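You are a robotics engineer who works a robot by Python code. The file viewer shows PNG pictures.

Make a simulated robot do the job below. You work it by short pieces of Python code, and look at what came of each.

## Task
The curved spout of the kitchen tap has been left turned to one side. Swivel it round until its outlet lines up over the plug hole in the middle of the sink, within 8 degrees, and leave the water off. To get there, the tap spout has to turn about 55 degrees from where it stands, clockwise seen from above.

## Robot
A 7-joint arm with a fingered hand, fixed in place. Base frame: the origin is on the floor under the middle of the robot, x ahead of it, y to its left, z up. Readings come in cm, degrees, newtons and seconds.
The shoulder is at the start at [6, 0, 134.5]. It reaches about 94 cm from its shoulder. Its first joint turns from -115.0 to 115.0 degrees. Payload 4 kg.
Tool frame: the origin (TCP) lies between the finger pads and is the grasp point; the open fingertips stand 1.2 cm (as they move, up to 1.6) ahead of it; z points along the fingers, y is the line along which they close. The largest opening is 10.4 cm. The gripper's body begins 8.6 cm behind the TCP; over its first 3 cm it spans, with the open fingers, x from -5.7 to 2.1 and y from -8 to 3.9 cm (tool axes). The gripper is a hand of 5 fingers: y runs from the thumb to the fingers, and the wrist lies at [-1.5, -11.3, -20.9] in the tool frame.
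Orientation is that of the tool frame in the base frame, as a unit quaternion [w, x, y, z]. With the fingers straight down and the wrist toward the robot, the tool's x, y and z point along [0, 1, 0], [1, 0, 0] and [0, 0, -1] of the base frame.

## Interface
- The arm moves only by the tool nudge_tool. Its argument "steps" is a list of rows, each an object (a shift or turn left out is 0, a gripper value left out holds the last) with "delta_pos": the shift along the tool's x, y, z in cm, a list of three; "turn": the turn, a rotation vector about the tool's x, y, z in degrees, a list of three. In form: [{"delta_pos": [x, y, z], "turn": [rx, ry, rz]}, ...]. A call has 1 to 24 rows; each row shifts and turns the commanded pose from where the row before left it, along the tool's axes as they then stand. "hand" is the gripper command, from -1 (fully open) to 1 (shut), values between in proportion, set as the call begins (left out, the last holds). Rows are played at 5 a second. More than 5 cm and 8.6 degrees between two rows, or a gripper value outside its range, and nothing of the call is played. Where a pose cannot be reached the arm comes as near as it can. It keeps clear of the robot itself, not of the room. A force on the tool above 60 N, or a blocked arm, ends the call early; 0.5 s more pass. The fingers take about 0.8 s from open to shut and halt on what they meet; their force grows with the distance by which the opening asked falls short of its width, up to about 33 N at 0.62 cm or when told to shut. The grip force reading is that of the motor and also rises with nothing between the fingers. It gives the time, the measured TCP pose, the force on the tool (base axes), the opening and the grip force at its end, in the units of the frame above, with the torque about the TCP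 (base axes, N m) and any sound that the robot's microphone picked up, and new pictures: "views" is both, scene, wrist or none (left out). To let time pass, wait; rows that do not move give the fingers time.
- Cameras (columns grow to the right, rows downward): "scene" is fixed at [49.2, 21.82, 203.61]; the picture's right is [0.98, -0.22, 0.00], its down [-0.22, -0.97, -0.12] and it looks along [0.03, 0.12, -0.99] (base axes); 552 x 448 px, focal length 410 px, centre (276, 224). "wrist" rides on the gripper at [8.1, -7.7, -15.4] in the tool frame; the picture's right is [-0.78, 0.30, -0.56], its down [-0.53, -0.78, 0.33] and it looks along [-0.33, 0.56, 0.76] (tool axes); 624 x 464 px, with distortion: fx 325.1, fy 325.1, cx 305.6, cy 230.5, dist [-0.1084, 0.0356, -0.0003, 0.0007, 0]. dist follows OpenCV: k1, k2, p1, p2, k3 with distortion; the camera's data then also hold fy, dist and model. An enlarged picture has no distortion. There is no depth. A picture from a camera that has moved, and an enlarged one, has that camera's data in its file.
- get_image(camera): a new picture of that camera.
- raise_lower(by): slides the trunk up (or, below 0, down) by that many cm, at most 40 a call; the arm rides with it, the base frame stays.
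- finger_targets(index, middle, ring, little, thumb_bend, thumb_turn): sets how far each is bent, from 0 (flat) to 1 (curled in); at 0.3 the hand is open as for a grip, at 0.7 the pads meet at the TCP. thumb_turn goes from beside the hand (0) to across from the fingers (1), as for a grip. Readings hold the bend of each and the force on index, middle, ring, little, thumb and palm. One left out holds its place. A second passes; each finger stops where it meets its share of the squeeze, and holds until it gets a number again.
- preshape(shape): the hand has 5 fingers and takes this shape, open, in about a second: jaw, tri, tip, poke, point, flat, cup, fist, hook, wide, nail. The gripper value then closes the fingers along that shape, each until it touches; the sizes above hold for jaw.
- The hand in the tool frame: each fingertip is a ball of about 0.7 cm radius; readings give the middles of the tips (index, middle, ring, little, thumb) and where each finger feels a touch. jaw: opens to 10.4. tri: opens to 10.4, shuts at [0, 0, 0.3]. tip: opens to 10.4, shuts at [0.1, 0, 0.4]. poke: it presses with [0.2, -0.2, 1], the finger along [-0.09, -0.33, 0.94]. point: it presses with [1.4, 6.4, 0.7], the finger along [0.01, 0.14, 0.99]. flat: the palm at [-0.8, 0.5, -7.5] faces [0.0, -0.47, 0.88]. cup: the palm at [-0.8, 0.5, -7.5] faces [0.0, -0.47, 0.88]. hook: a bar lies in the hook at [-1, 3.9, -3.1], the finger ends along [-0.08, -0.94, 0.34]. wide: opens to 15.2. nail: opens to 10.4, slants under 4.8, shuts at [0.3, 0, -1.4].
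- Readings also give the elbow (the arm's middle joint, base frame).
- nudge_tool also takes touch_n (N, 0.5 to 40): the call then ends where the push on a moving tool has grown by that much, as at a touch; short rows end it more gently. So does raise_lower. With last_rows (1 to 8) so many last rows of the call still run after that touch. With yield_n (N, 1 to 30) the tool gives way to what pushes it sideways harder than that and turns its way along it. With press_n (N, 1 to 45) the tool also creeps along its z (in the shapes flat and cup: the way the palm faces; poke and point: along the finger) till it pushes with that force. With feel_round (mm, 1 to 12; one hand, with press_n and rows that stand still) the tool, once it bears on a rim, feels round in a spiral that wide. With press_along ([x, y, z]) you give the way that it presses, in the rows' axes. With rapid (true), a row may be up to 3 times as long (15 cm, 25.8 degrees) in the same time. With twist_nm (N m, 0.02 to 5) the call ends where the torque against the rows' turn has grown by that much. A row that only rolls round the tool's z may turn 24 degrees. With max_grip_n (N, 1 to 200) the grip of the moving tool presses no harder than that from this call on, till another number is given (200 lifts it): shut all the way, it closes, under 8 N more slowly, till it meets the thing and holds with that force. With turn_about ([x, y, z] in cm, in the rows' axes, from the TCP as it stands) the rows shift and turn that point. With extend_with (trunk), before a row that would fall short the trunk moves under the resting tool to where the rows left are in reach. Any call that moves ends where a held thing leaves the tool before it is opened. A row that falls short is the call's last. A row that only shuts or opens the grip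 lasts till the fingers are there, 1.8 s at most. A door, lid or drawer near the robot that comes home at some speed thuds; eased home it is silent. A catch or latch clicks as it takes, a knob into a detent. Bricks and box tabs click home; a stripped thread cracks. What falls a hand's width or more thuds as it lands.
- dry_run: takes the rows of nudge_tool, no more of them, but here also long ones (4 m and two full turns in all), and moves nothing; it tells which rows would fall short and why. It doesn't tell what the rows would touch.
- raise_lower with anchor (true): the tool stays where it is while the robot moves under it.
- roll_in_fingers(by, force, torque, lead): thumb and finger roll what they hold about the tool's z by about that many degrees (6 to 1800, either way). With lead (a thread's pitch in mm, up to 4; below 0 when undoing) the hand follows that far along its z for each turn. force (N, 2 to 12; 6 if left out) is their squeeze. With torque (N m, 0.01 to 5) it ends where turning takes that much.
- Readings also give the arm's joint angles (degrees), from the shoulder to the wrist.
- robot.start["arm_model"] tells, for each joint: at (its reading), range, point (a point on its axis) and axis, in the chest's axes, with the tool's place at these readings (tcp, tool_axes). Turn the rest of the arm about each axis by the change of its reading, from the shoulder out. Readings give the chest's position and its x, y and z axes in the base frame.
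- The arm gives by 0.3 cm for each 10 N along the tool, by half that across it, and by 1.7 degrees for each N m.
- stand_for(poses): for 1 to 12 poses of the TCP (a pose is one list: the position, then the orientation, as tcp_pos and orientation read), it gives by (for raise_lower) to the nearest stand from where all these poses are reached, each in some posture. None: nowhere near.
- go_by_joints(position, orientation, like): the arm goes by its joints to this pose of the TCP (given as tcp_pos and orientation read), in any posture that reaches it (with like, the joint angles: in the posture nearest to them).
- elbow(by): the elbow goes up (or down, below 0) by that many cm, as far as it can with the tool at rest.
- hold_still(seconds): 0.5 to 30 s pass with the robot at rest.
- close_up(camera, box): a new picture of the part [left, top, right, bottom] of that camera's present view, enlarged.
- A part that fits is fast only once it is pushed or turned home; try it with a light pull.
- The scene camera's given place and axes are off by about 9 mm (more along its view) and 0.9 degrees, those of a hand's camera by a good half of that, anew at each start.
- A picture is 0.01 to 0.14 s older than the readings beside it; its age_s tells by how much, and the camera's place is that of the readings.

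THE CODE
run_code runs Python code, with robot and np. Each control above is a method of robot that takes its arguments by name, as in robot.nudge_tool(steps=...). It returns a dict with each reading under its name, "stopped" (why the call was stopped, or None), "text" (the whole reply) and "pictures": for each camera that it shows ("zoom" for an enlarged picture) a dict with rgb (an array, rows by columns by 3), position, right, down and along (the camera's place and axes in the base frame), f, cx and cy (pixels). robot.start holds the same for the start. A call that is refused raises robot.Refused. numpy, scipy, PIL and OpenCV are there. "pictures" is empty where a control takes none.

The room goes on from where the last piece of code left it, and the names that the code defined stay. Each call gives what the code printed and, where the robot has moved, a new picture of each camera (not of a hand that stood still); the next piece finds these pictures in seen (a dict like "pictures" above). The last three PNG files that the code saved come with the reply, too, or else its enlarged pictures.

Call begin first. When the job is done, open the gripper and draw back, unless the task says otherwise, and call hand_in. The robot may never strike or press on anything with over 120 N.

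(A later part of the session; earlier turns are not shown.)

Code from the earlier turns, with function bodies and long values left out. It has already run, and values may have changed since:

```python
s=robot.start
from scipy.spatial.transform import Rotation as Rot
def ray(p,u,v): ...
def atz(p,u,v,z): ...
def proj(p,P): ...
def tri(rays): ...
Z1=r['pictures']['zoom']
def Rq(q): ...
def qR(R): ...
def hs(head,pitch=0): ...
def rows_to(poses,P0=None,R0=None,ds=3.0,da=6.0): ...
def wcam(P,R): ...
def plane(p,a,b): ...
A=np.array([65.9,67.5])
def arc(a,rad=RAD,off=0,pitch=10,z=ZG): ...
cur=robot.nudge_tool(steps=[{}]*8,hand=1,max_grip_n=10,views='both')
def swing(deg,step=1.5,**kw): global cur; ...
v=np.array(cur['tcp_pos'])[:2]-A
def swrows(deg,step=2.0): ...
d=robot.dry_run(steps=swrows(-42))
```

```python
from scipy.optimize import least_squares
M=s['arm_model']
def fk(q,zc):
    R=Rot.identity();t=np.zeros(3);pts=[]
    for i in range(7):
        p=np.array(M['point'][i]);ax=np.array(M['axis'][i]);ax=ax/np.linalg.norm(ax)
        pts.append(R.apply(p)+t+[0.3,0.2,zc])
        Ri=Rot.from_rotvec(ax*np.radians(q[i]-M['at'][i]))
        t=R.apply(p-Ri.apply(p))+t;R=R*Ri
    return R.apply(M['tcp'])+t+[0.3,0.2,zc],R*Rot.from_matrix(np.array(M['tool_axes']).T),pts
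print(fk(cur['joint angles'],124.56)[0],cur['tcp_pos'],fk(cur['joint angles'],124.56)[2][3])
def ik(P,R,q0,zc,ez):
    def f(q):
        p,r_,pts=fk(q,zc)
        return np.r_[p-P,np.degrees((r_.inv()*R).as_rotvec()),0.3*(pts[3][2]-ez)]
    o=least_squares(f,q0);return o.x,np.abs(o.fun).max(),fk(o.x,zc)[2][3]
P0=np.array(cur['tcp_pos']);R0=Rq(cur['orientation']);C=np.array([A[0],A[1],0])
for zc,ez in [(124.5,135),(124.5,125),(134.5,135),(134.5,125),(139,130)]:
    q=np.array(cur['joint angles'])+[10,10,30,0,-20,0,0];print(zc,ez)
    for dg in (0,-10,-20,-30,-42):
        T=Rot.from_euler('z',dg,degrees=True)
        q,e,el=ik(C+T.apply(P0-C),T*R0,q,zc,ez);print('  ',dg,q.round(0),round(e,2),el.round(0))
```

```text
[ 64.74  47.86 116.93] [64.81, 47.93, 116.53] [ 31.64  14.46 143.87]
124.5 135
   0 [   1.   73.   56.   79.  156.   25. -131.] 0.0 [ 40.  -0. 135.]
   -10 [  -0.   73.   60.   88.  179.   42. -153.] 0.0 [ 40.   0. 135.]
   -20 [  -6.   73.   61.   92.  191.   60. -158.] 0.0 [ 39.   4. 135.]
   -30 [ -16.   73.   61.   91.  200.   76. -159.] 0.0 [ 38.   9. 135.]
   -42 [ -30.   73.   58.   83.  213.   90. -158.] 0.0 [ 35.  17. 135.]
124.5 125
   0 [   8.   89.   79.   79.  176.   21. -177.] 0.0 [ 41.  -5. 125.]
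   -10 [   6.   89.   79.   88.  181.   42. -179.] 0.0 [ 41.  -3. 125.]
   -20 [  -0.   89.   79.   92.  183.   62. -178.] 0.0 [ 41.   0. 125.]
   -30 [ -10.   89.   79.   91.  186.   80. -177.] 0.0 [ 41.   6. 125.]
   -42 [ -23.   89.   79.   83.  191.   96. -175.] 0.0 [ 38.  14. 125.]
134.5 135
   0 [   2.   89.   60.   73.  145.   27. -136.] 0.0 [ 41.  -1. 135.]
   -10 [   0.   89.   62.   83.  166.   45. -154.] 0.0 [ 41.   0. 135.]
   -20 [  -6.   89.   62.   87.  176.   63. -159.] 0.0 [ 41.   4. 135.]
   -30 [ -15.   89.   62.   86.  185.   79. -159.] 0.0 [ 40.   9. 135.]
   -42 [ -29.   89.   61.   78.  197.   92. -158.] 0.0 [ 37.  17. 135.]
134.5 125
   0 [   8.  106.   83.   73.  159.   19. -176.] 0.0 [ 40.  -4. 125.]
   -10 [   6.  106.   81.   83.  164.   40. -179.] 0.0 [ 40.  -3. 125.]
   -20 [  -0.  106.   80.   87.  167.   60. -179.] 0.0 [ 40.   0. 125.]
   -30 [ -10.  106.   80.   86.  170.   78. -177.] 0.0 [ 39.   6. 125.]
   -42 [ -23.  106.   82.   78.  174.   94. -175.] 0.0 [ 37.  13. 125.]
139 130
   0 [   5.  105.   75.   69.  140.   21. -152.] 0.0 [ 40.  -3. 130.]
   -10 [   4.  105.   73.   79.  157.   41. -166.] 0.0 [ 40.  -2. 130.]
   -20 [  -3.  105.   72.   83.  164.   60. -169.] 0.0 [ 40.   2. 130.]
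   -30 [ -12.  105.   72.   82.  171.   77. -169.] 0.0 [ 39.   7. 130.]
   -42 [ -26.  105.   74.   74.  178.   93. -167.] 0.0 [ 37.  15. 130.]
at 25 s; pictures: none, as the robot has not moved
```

```python
Pg=np.array(cur['tcp_pos']);Rg=Rq(cur['orientation'])
cur=robot.nudge_tool(steps=[{}]*6,hand=-1);print(cur['grip_width'],cur['ft_force'])
P1=Pg+Rg.apply([0,0,-10])
rows=rows_to([(P1,Rg),([57,26,123],hs(90,20))],ds=2,da=4)
d=robot.dry_run(steps=rows)['text'];print(d)
if 'every row' in d:
    cur=robot.nudge_tool(steps=rows,touch_n=6,views='both');print(cur['text'])
```

```text
10.29 [-0.3, 0.0, -1.3]
every row is in reach
fingertips at the last pose, as now bent (base frame): [[62.7, 26.5, 123.5], [62.9, 26.0, 121.9], [62.9, 25.0, 120.4], [62.4, 22.9, 119.6], [51.1, 26.2, 123.0]]
t: 38.4
tcp_pos: [57.14, 26.07, 123.02]
orientation: [-0.405, 0.58, 0.579, 0.406]
ft_force: [-0.3, 0.0, -0.8]
torque: [-0.03, 0.01, -0.04]
grip_width: 10.29
finger_force: 0.1
shape: jaw
bend: [0.31, 0.3, 0.3, 0.34, 0.33, 0.97]
finger forces: [0.1, 0.0, 0.0, 0.0, 0.0, 0.0]
fingertips: [[0.61, 5.66, 0.24], [-1.02, 5.89, 0.38], [-2.85, 5.87, 0.03], [-4.23, 5.41, -1.68], [0.04, -5.91, 0.23]]
joint angles: [-11.9, 28.9, -4.3, 109.9, 118.8, 49.3, -64.0]
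elbow: [22.49, 3.65, 155.12]
joints allow a turn about the tool's z of: [190.0, -150.0]
trunk travel left (down, up): [-82.5, 16.5]
chest position: [0.1, 0.09, 124.55]
chest axes: [[1.0, 0.0, -0.0013], [0.0, 1.0, -0.0009], [0.0013, 0.0009, 1.0]]
at 38 s; pictures: scene, wrist
```

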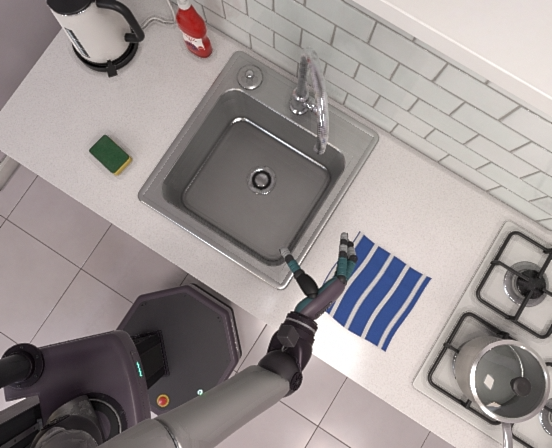

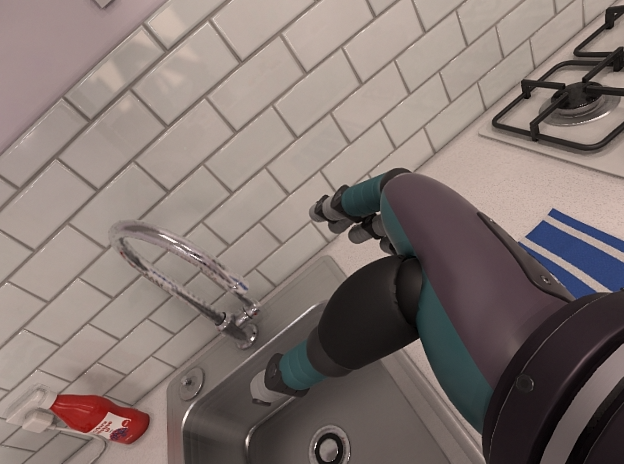

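```python
q0=np.array(cur['joint angles']);q1=q0.copy();q1[4]-=180;q1[5]*=-1;q1[6]+=180
for t in np.linspace(0,1,7):
    p,R_,pts=fk(q0+(q1-q0)*t,124.55);print(p,pts[5])
try:
    cur=robot.go_by_joints(position=cur['tcp_pos'],orientation=cur['orientation'],like=[float(v) for v in q1]);print(cur['text'])
except robot.Refused as ex: print('refused',ex)
```

```text
[ 57.17  26.06 123.23] [ 45.74   5.93 128.95]
[ 54.35  22.72 114.37] [ 45.74   5.93 128.95]
[ 55.48  16.05 109.68] [ 45.73   5.93 128.95]
[ 60.07  11.11 110.61] [ 45.73   5.93 128.94]
[ 64.5   12.06 115.59] [ 45.73   5.93 128.94]
[ 64.18  18.65 120.81] [ 45.73   5.92 128.94]
[ 57.16  26.06 123.23] [ 45.73   5.92 128.94]
t: 43.2
tcp_pos: [57.17, 26.03, 122.98]
orientation: [-0.406, 0.58, 0.578, 0.406]
ft_force: [0.8, 0.7, 0.3]
torque: [-0.01, 0.03, 0.02]
grip_width: 10.3
finger_force: 0.1
shape: jaw
bend: [0.31, 0.3, 0.3, 0.33, 0.33, 0.97]
finger forces: [0.1, 0.1, 0.0, 0.0, 0.0, 0.0]
fingertips: [[0.61, 5.66, 0.24], [-1.02, 5.89, 0.38], [-2.85, 5.87, 0.03], [-4.23, 5.41, -1.68], [0.04, -5.91, 0.23]]
joint angles: [-10.5, 28.8, -2.6, 109.8, -61.6, -48.9, 115.8]
elbow: [22.74, 3.2, 155.27]
trunk travel left (down, up): [-82.5, 16.5]
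chest position: [0.2, 0.13, 124.4]
chest axes: [[1.0, 0.0, -0.0015], [0.0, 1.0, -0.001], [0.0015, 0.001, 1.0]]
at 43 s; pictures: scene, wrist
```

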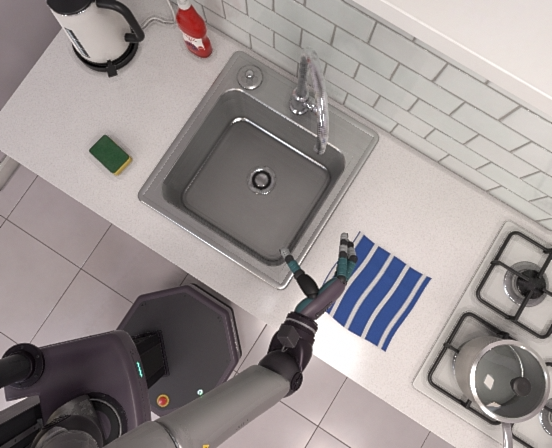

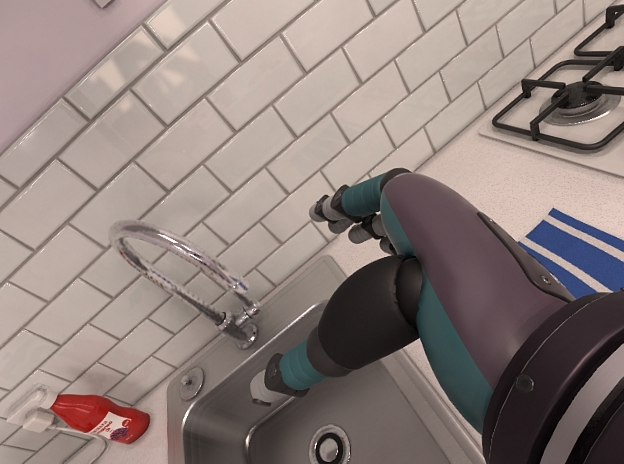

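```python
W4=cur
a1=-93.5
poses=[arc(a1,27),arc(a1,19.6)]+[arc(a,19.6) for a in np.linspace(a1,-136,10)[1:]]+[arc(-136,32)]
d=robot.dry_run(steps=rows_to(poses,ds=5,da=8.5))['text'];print(d)
if 'every row' in d:
    cur=robot.nudge_tool(steps=rows_to([arc(a1,27)],ds=2,da=4),touch_n=6);print(cur['stopped'],cur['tcp_pos'])
    if cur['stopped'] is None:
        cur=robot.nudge_tool(steps=rows_to([arc(a1,19.6)],ds=1,da=4),touch_n=4,views='both');print(cur['text'])
        Z9=robot.close_up(camera='scene',box=[250,40,400,200])['pictures']['zoom']
```

```text
every row is in reach
fingertips at the last pose, as now bent (base frame): [[47.1, 41.5, 116.8], [47.1, 41.2, 115.1], [46.6, 40.7, 113.5], [44.9, 39.7, 112.3], [38.9, 49.7, 116.2]]
None [64.17, 40.43, 116.25]
t: 54.2
tcp_pos: [64.87, 48.02, 116.18]
orientation: [-0.444, 0.557, 0.523, 0.467]
ft_force: [-0.2, 0.3, -0.8]
torque: [0.0, -0.06, 0.03]
grip_width: 10.3
finger_force: 0.1
shape: jaw
bend: [0.31, 0.3, 0.3, 0.33, 0.33, 0.97]
finger forces: [0.0, 0.0, 0.1, 0.0, 0.0, 0.0]
fingertips: [[0.61, 5.66, 0.24], [-1.02, 5.89, 0.38], [-2.85, 5.87, 0.03], [-4.23, 5.41, -1.68], [0.04, -5.91, 0.23]]
joint angles: [-28.5, 56.8, 3.9, 79.0, -28.7, -40.1, 101.0]
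elbow: [31.81, 13.99, 143.6]
joints allow a turn about the tool's z of: [130.0, -110.0]
trunk travel left (down, up): [-82.5, 16.5]
chest position: [0.31, 0.31, 124.54]
chest axes: [[1.0, 0.0, -0.0019], [0.0, 1.0, -0.0018], [0.0019, 0.0018, 1.0]]
at 54 s; pictures: scene, wrist, 049_zoom.png
```

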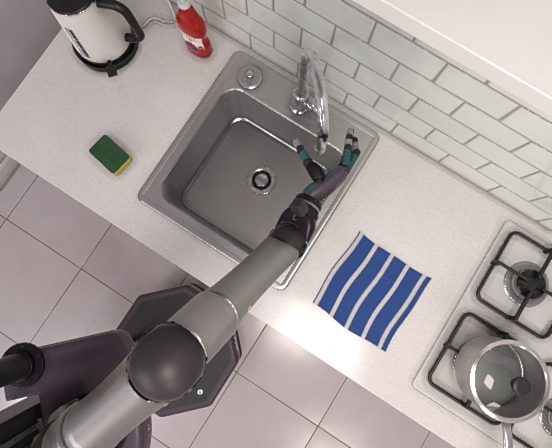

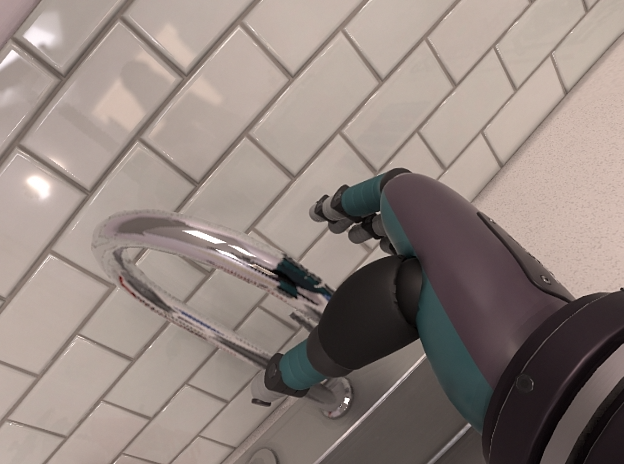

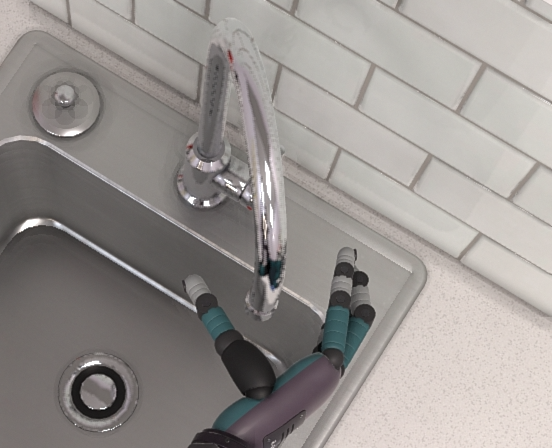

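```python
Z10=Z9
cur=robot.nudge_tool(steps=[{}]*8,hand=1,max_grip_n=10);print(cur['finger forces'],cur['fingertips'],cur['ft_force'],cur['tcp_pos'])
d=robot.dry_run(steps=swrows(-42))['text'];print(d)
if 'every row' in d and cur['finger forces'][4]>3:
    swing(-21,touch_n=15)
```

```text
[0.1, 5.3, 0.0, 0.0, 5.2, 0.1] [[0.43, 4.07, 0.52], [-1.12, 0.48, 0.49], [-2.73, 1.93, 0.04], [-4.22, 2.51, -1.26], [0.05, -1.67, 0.19]] [-0.7, 4.8, 0.0] [64.77, 48.23, 116.26]
every row is in reach
fingertips at the last pose, as now bent (base frame): [[55.5, 51.2, 116.8], [52.7, 53.6, 115.2], [53.3, 52.0, 113.7], [52.6, 50.6, 112.4], [51.2, 55.1, 116.4]]
t: 63.4
tcp_pos: [57.92, 50.18, 116.39]
orientation: [-0.349, 0.642, 0.414, 0.542]
ft_force: [3.4, 5.0, 0.8]
mean force: [2.63, 4.72, -0.22]
torque: [0.03, -0.09, -0.02]
grip_width: 2.26
finger_force: 10.3
shape: jaw
bend: [0.47, 0.71, 0.63, 0.58, 0.62, 1.0]
finger forces: [0.0, 7.5, 0.0, 0.1, 5.8, 0.1]
fingertips: [[0.63, 3.62, 0.37], [-1.16, 0.23, 0.46], [-2.78, 1.58, -0.02], [-4.22, 2.51, -1.26], [0.01, -1.48, 0.23]]
touch: [-, [-1.31, 0.35, -0.25], -, -, [-0.13, -1.39, -0.74]]
joint angles: [-49.0, 50.9, -2.6, 92.2, 25.7, -47.5, 70.9]
elbow: [24.26, 20.6, 146.66]
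joints allow a turn about the tool's z of: [350.0, -280.0]
trunk travel left (down, up): [-82.5, 16.5]
chest position: [0.19, 0.41, 124.43]
chest axes: [[1.0, -0.0001, -0.0018], [0.0001, 1.0, -0.0029], [0.0018, 0.0029, 1.0]]
tcp angle -114.73736867160699 rad 19.06994493961637 force tool [1.79 1.03 5.74]
at 63 s; pictures: scene, wrist
```

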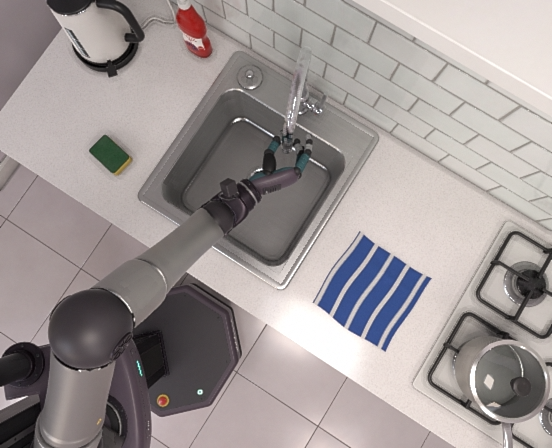

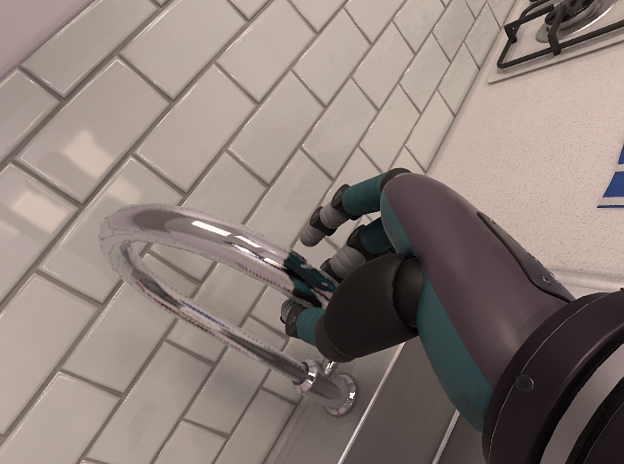

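```python
d=robot.dry_run(steps=swrows(-21))['text'];print(d)
if 'every row' in d:
    swing(-21,touch_n=15)
    Z9=robot.close_up(camera='scene',box=[210,40,360,200])['pictures']['zoom']
```

```text
every row is in reach
fingertips at the last pose, as now bent (base frame): [[55.1, 51.5, 116.8], [52.5, 53.9, 115.1], [53.0, 52.3, 113.6], [52.5, 50.7, 112.4], [51.2, 55.0, 116.3]]
t: 66.8
tcp_pos: [52.45, 54.14, 116.27]
orientation: [-0.243, 0.708, 0.29, 0.597]
ft_force: [2.7, 2.7, 2.9]
mean force: [4.08, 2.79, 1.59]
torque: [-0.01, -0.07, -0.04]
grip_width: 2.06
finger_force: 9.7
shape: jaw
bend: [0.47, 0.71, 0.64, 0.58, 0.64, 1.0]
finger forces: [0.0, 7.3, 0.0, 0.1, 5.6, 0.1]
fingertips: [[0.5, 3.6, 0.42], [-1.18, 0.11, 0.39], [-2.68, 1.42, 0.01], [-4.22, 2.44, -1.2], [-0.05, -1.44, 0.15]]
touch: [-, [-1.28, 0.22, -0.36], -, -, [-0.13, -1.32, -0.93]]
joint angles: [-63.5, 55.6, 0.2, 81.6, 69.3, -62.3, 44.3]
elbow: [18.94, 25.98, 144.42]
joints allow a turn about the tool's z of: [210.0, -270.0]
trunk travel left (down, up): [-82.5, 16.5]
chest position: [0.15, 0.4, 124.39]
chest axes: [[1.0, -0.0001, -0.0015], [0.0001, 1.0, -0.0028], [0.0015, 0.0028, 1.0]]
tcp angle -135.19233870891668 rad 18.957639621007676 force tool [ 3.51 -0.03  3.27]
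at 67 s; pictures: scene, wrist, 057_zoom.png
```

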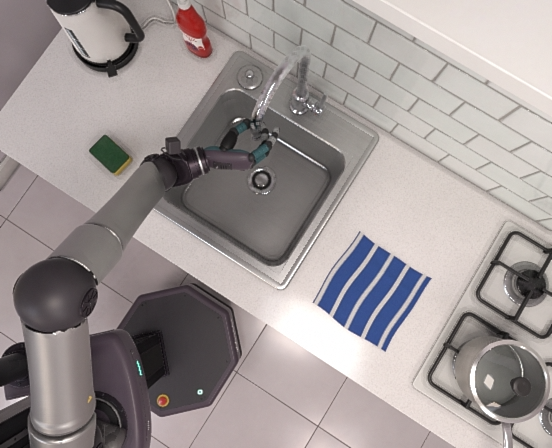

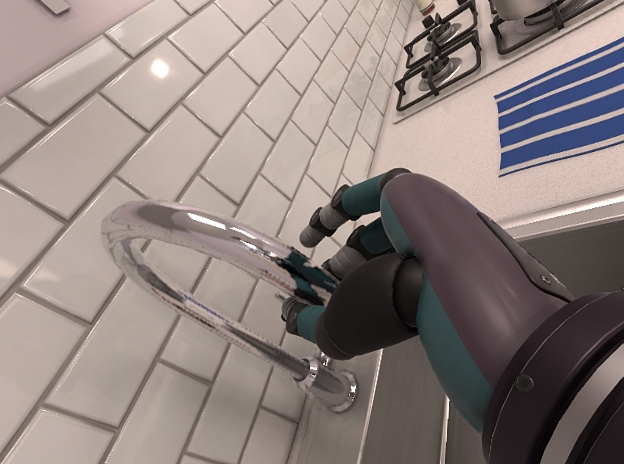

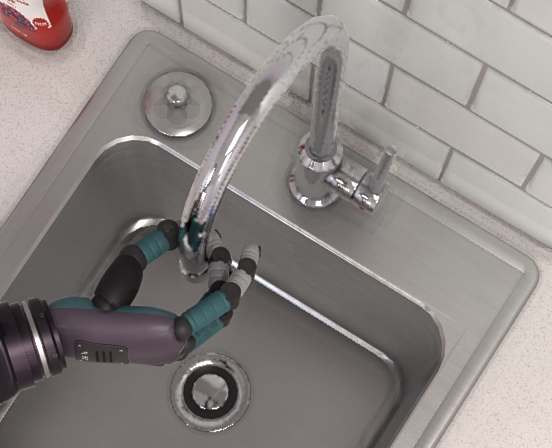

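```python
Pg=np.array(cur['tcp_pos']);Rg=Rq(cur['orientation'])
cur=robot.nudge_tool(steps=[{}]*8,hand=-1);print(cur['grip_width'],cur['ft_force'],cur['fingertips'])
rows=rows_to([(Pg+Rg.apply([0,0,-12]),Rg)],ds=1.5)
d=robot.dry_run(steps=rows)['text'];print(d)
if 'every row' in d and cur['grip_width']>9:
    cur=robot.nudge_tool(steps=rows,touch_n=6,views='both');print(cur['text'])
    Z11=robot.close_up(camera='scene',box=[210,40,360,200])['pictures']['zoom']
    W5=cur['pictures']['wrist']
```

```text
9.75 [0.4, 0.3, 0.1] [[0.62, 5.86, 0.32], [-1.07, 5.96, 0.4], [-2.82, 5.97, -0.05], [-4.33, 5.71, -1.89], [-0.06, -6.01, 0.04]]
every row is in reach
fingertips at the last pose, as now bent (base frame): [[48.2, 41.8, 119.0], [48.2, 41.5, 117.3], [47.7, 41.0, 115.7], [45.9, 39.7, 114.5], [39.7, 50.0, 118.4]]
t: 79.3
tcp_pos: [43.76, 45.51, 118.6]
orientation: [-0.244, 0.707, 0.29, 0.597]
ft_force: [0.4, 0.4, 0.6]
torque: [-0.05, 0.01, 0.01]
grip_width: 9.75
finger_force: 0.0
shape: jaw
bend: [0.3, 0.3, 0.3, 0.3, 0.35, 0.97]
finger forces: [0.0, 0.1, 0.0, 0.0, 0.0, 0.1]
fingertips: [[0.62, 5.86, 0.32], [-1.07, 5.96, 0.4], [-2.82, 5.97, -0.05], [-4.33, 5.71, -1.89], [-0.06, -6.01, 0.04]]
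joint angles: [-67.2, 41.9, 2.3, 106.9, 68.6, -70.4, 54.4]
elbow: [14.94, 21.39, 150.46]
joints allow a turn about the tool's z of: [250.0, -260.0]
trunk travel left (down, up): [-82.4, 16.6]
chest position: [0.05, 0.3, 124.39]
chest axes: [[1.0, 0.0, -0.0007], [0.0, 1.0, -0.0021], [0.0007, 0.0021, 1.0]]
at 80 s; pictures: scene, wrist, 062_zoom.png
```

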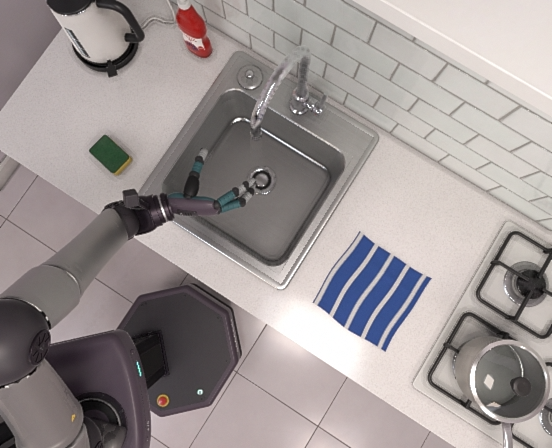

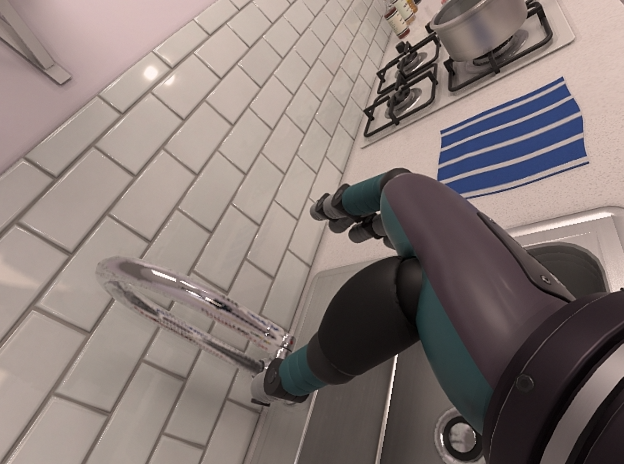

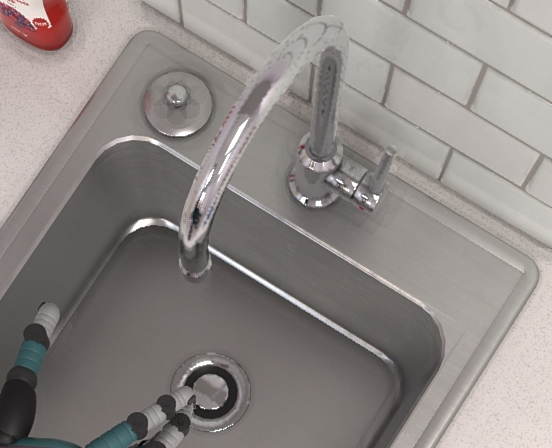

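```python
def ang(v): return np.degrees(np.arctan2(v[1],v[0]))
B=atz(Z11,315,181,90.4);On=atz(Z11,195,268,111.4);D=atz(Z11,211,391,72.9);O0=atz(Z1,331,372,111.4)
print(B,On,D,'spout',ang(On-B),'drain',ang(D-B),'start',ang(O0-B),'radii',np.linalg.norm((On-B)[:2]),np.linalg.norm((O0-B)[:2]))
R=hs(62,38)
camP=np.array([A[0]-52*np.cos(np.radians(45.3)),A[1]-52*np.sin(np.radians(45.3)),135])
P=camP-R.apply([8.1,-7.7,-15.4]);print(P)
c=wcam(P,R)
for X in (On,B,[66,68,122],D): print(proj(c,X))
rows=rows_to([(P,R)],ds=2,da=4)
print(robot.dry_run(steps=rows)['text'])
```

```text
[66.44 68.19 90.4 ] [ 51.77  54.4  111.4 ] [51.49 53.1  72.9 ] spout -136.7629099927769 drain -134.7294490857134 start -81.13183626682817 radii 20.12638310146223 20.653780680780734
[ 39.48  33.24 119.14]
[122.56 283.42]
[149.69 295.49]
[ -0.3  176.16]
[262.38 380.94]
every row is in reach
fingertips at the last pose, as now bent (base frame): [[44.9, 31.1, 119.3], [44.6, 30.2, 117.9], [44.0, 29.0, 116.8], [42.6, 27.0, 116.8], [34.3, 36.2, 119.0]]
at 82 s; pictures: scene, wrist
```

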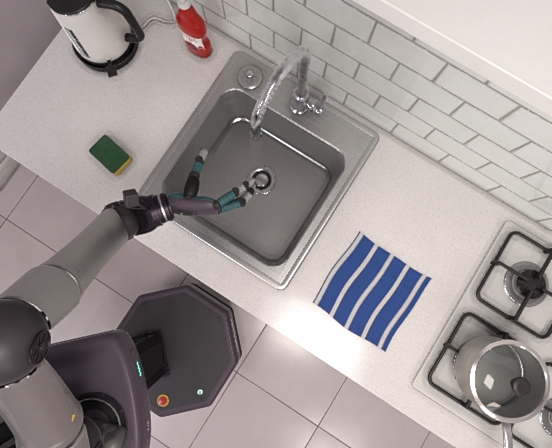

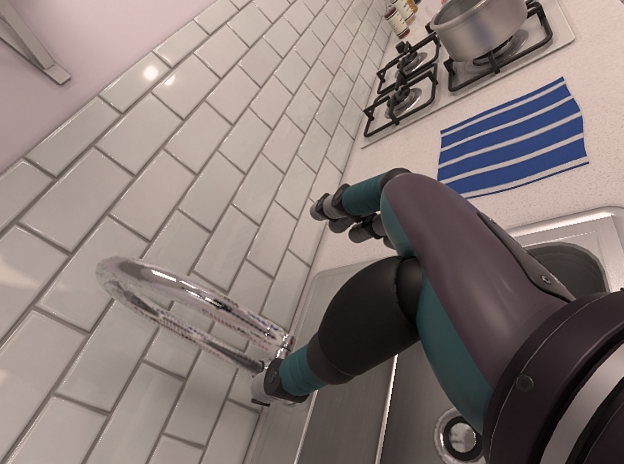

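```python
R=hs(76,35)
P=camP-R.apply([8.1,-7.7,-15.4]);print(P)
c=wcam(P,R)
for X in (On,B,[66,68,122],D): print(proj(c,X))
rows=rows_to([(P,R)],ds=2,da=4)
d=robot.dry_run(steps=rows)['text'];print(d)
if 'every row' in d:
    cur=robot.nudge_tool(steps=rows,touch_n=6,views='both');print(cur['text'])
    W6=cur['pictures']['wrist']
    Z12=robot.close_up(camera='wrist',box=[10,100,350,380])['pictures']['zoom']
    Z13=robot.close_up(camera='scene',box=[275,80,335,130])['pictures']['zoom']
```

```text
[ 38.72  36.41 119.53]
[190.97 241.13]
[213.37 256.18]
[101.03 130.49]
[304.89 355.55]
every row is in reach
fingertips at the last pose, as now bent (base frame): [[44.5, 35.7, 119.7], [44.5, 34.8, 118.3], [44.2, 33.5, 117.1], [43.3, 31.2, 117.0], [33.0, 38.1, 119.4]]
t: 88.7
tcp_pos: [38.74, 36.54, 119.59]
orientation: [-0.283, 0.7, 0.546, 0.363]
ft_force: [0.1, -0.5, 0.0]
torque: [0.03, 0.0, 0.01]
grip_width: 9.75
finger_force: 0.0
shape: jaw
bend: [0.3, 0.3, 0.3, 0.3, 0.35, 0.97]
finger forces: [0.1, 0.0, 0.1, 0.0, 0.1, 0.0]
fingertips: [[0.62, 5.86, 0.32], [-1.07, 5.96, 0.4], [-2.82, 5.97, -0.05], [-4.33, 5.71, -1.89], [-0.06, -6.01, 0.04]]
joint angles: [-52.1, 11.7, -0.7, 132.2, 34.0, -29.6, 45.5]
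elbow: [10.39, 5.7, 158.58]
joints allow a turn about the tool's z of: [10.0, -310.0]
trunk travel left (down, up): [-82.4, 16.6]
chest position: [0.15, 0.17, 124.49]
chest axes: [[1.0, 0.0, -0.0006], [0.0, 1.0, -0.0014], [0.0006, 0.0014, 1.0]]
at 89 s; pictures: scene, wrist, 068_zoom.png, 069_zoom.png
```

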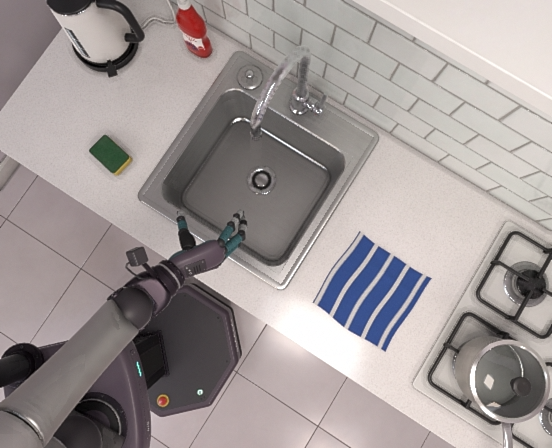

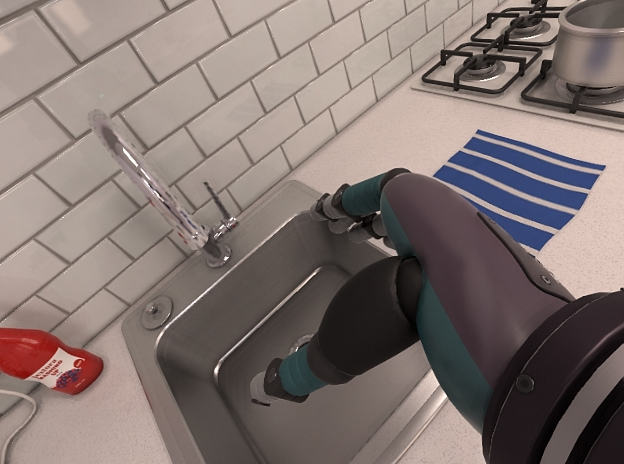

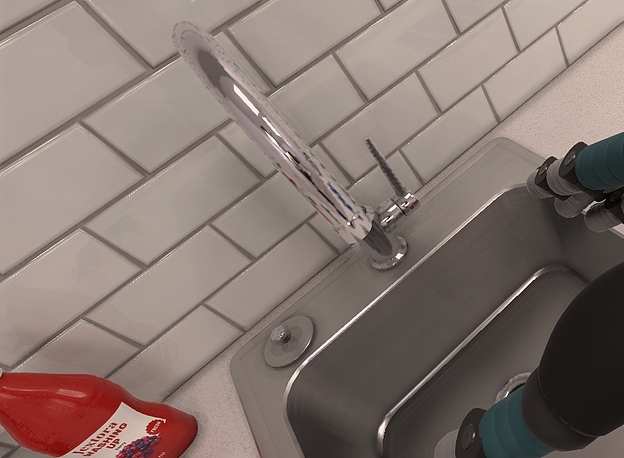

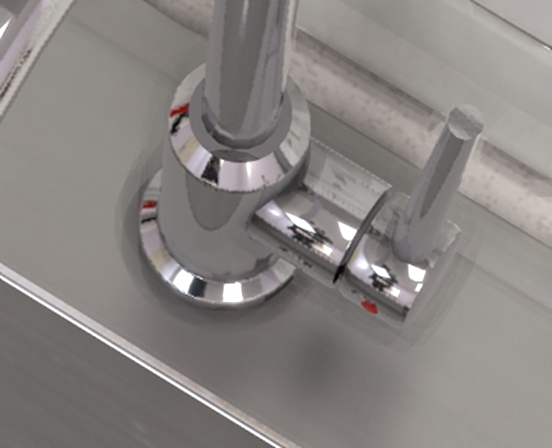

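Request:
hand_in()

```text
Handed in.
```

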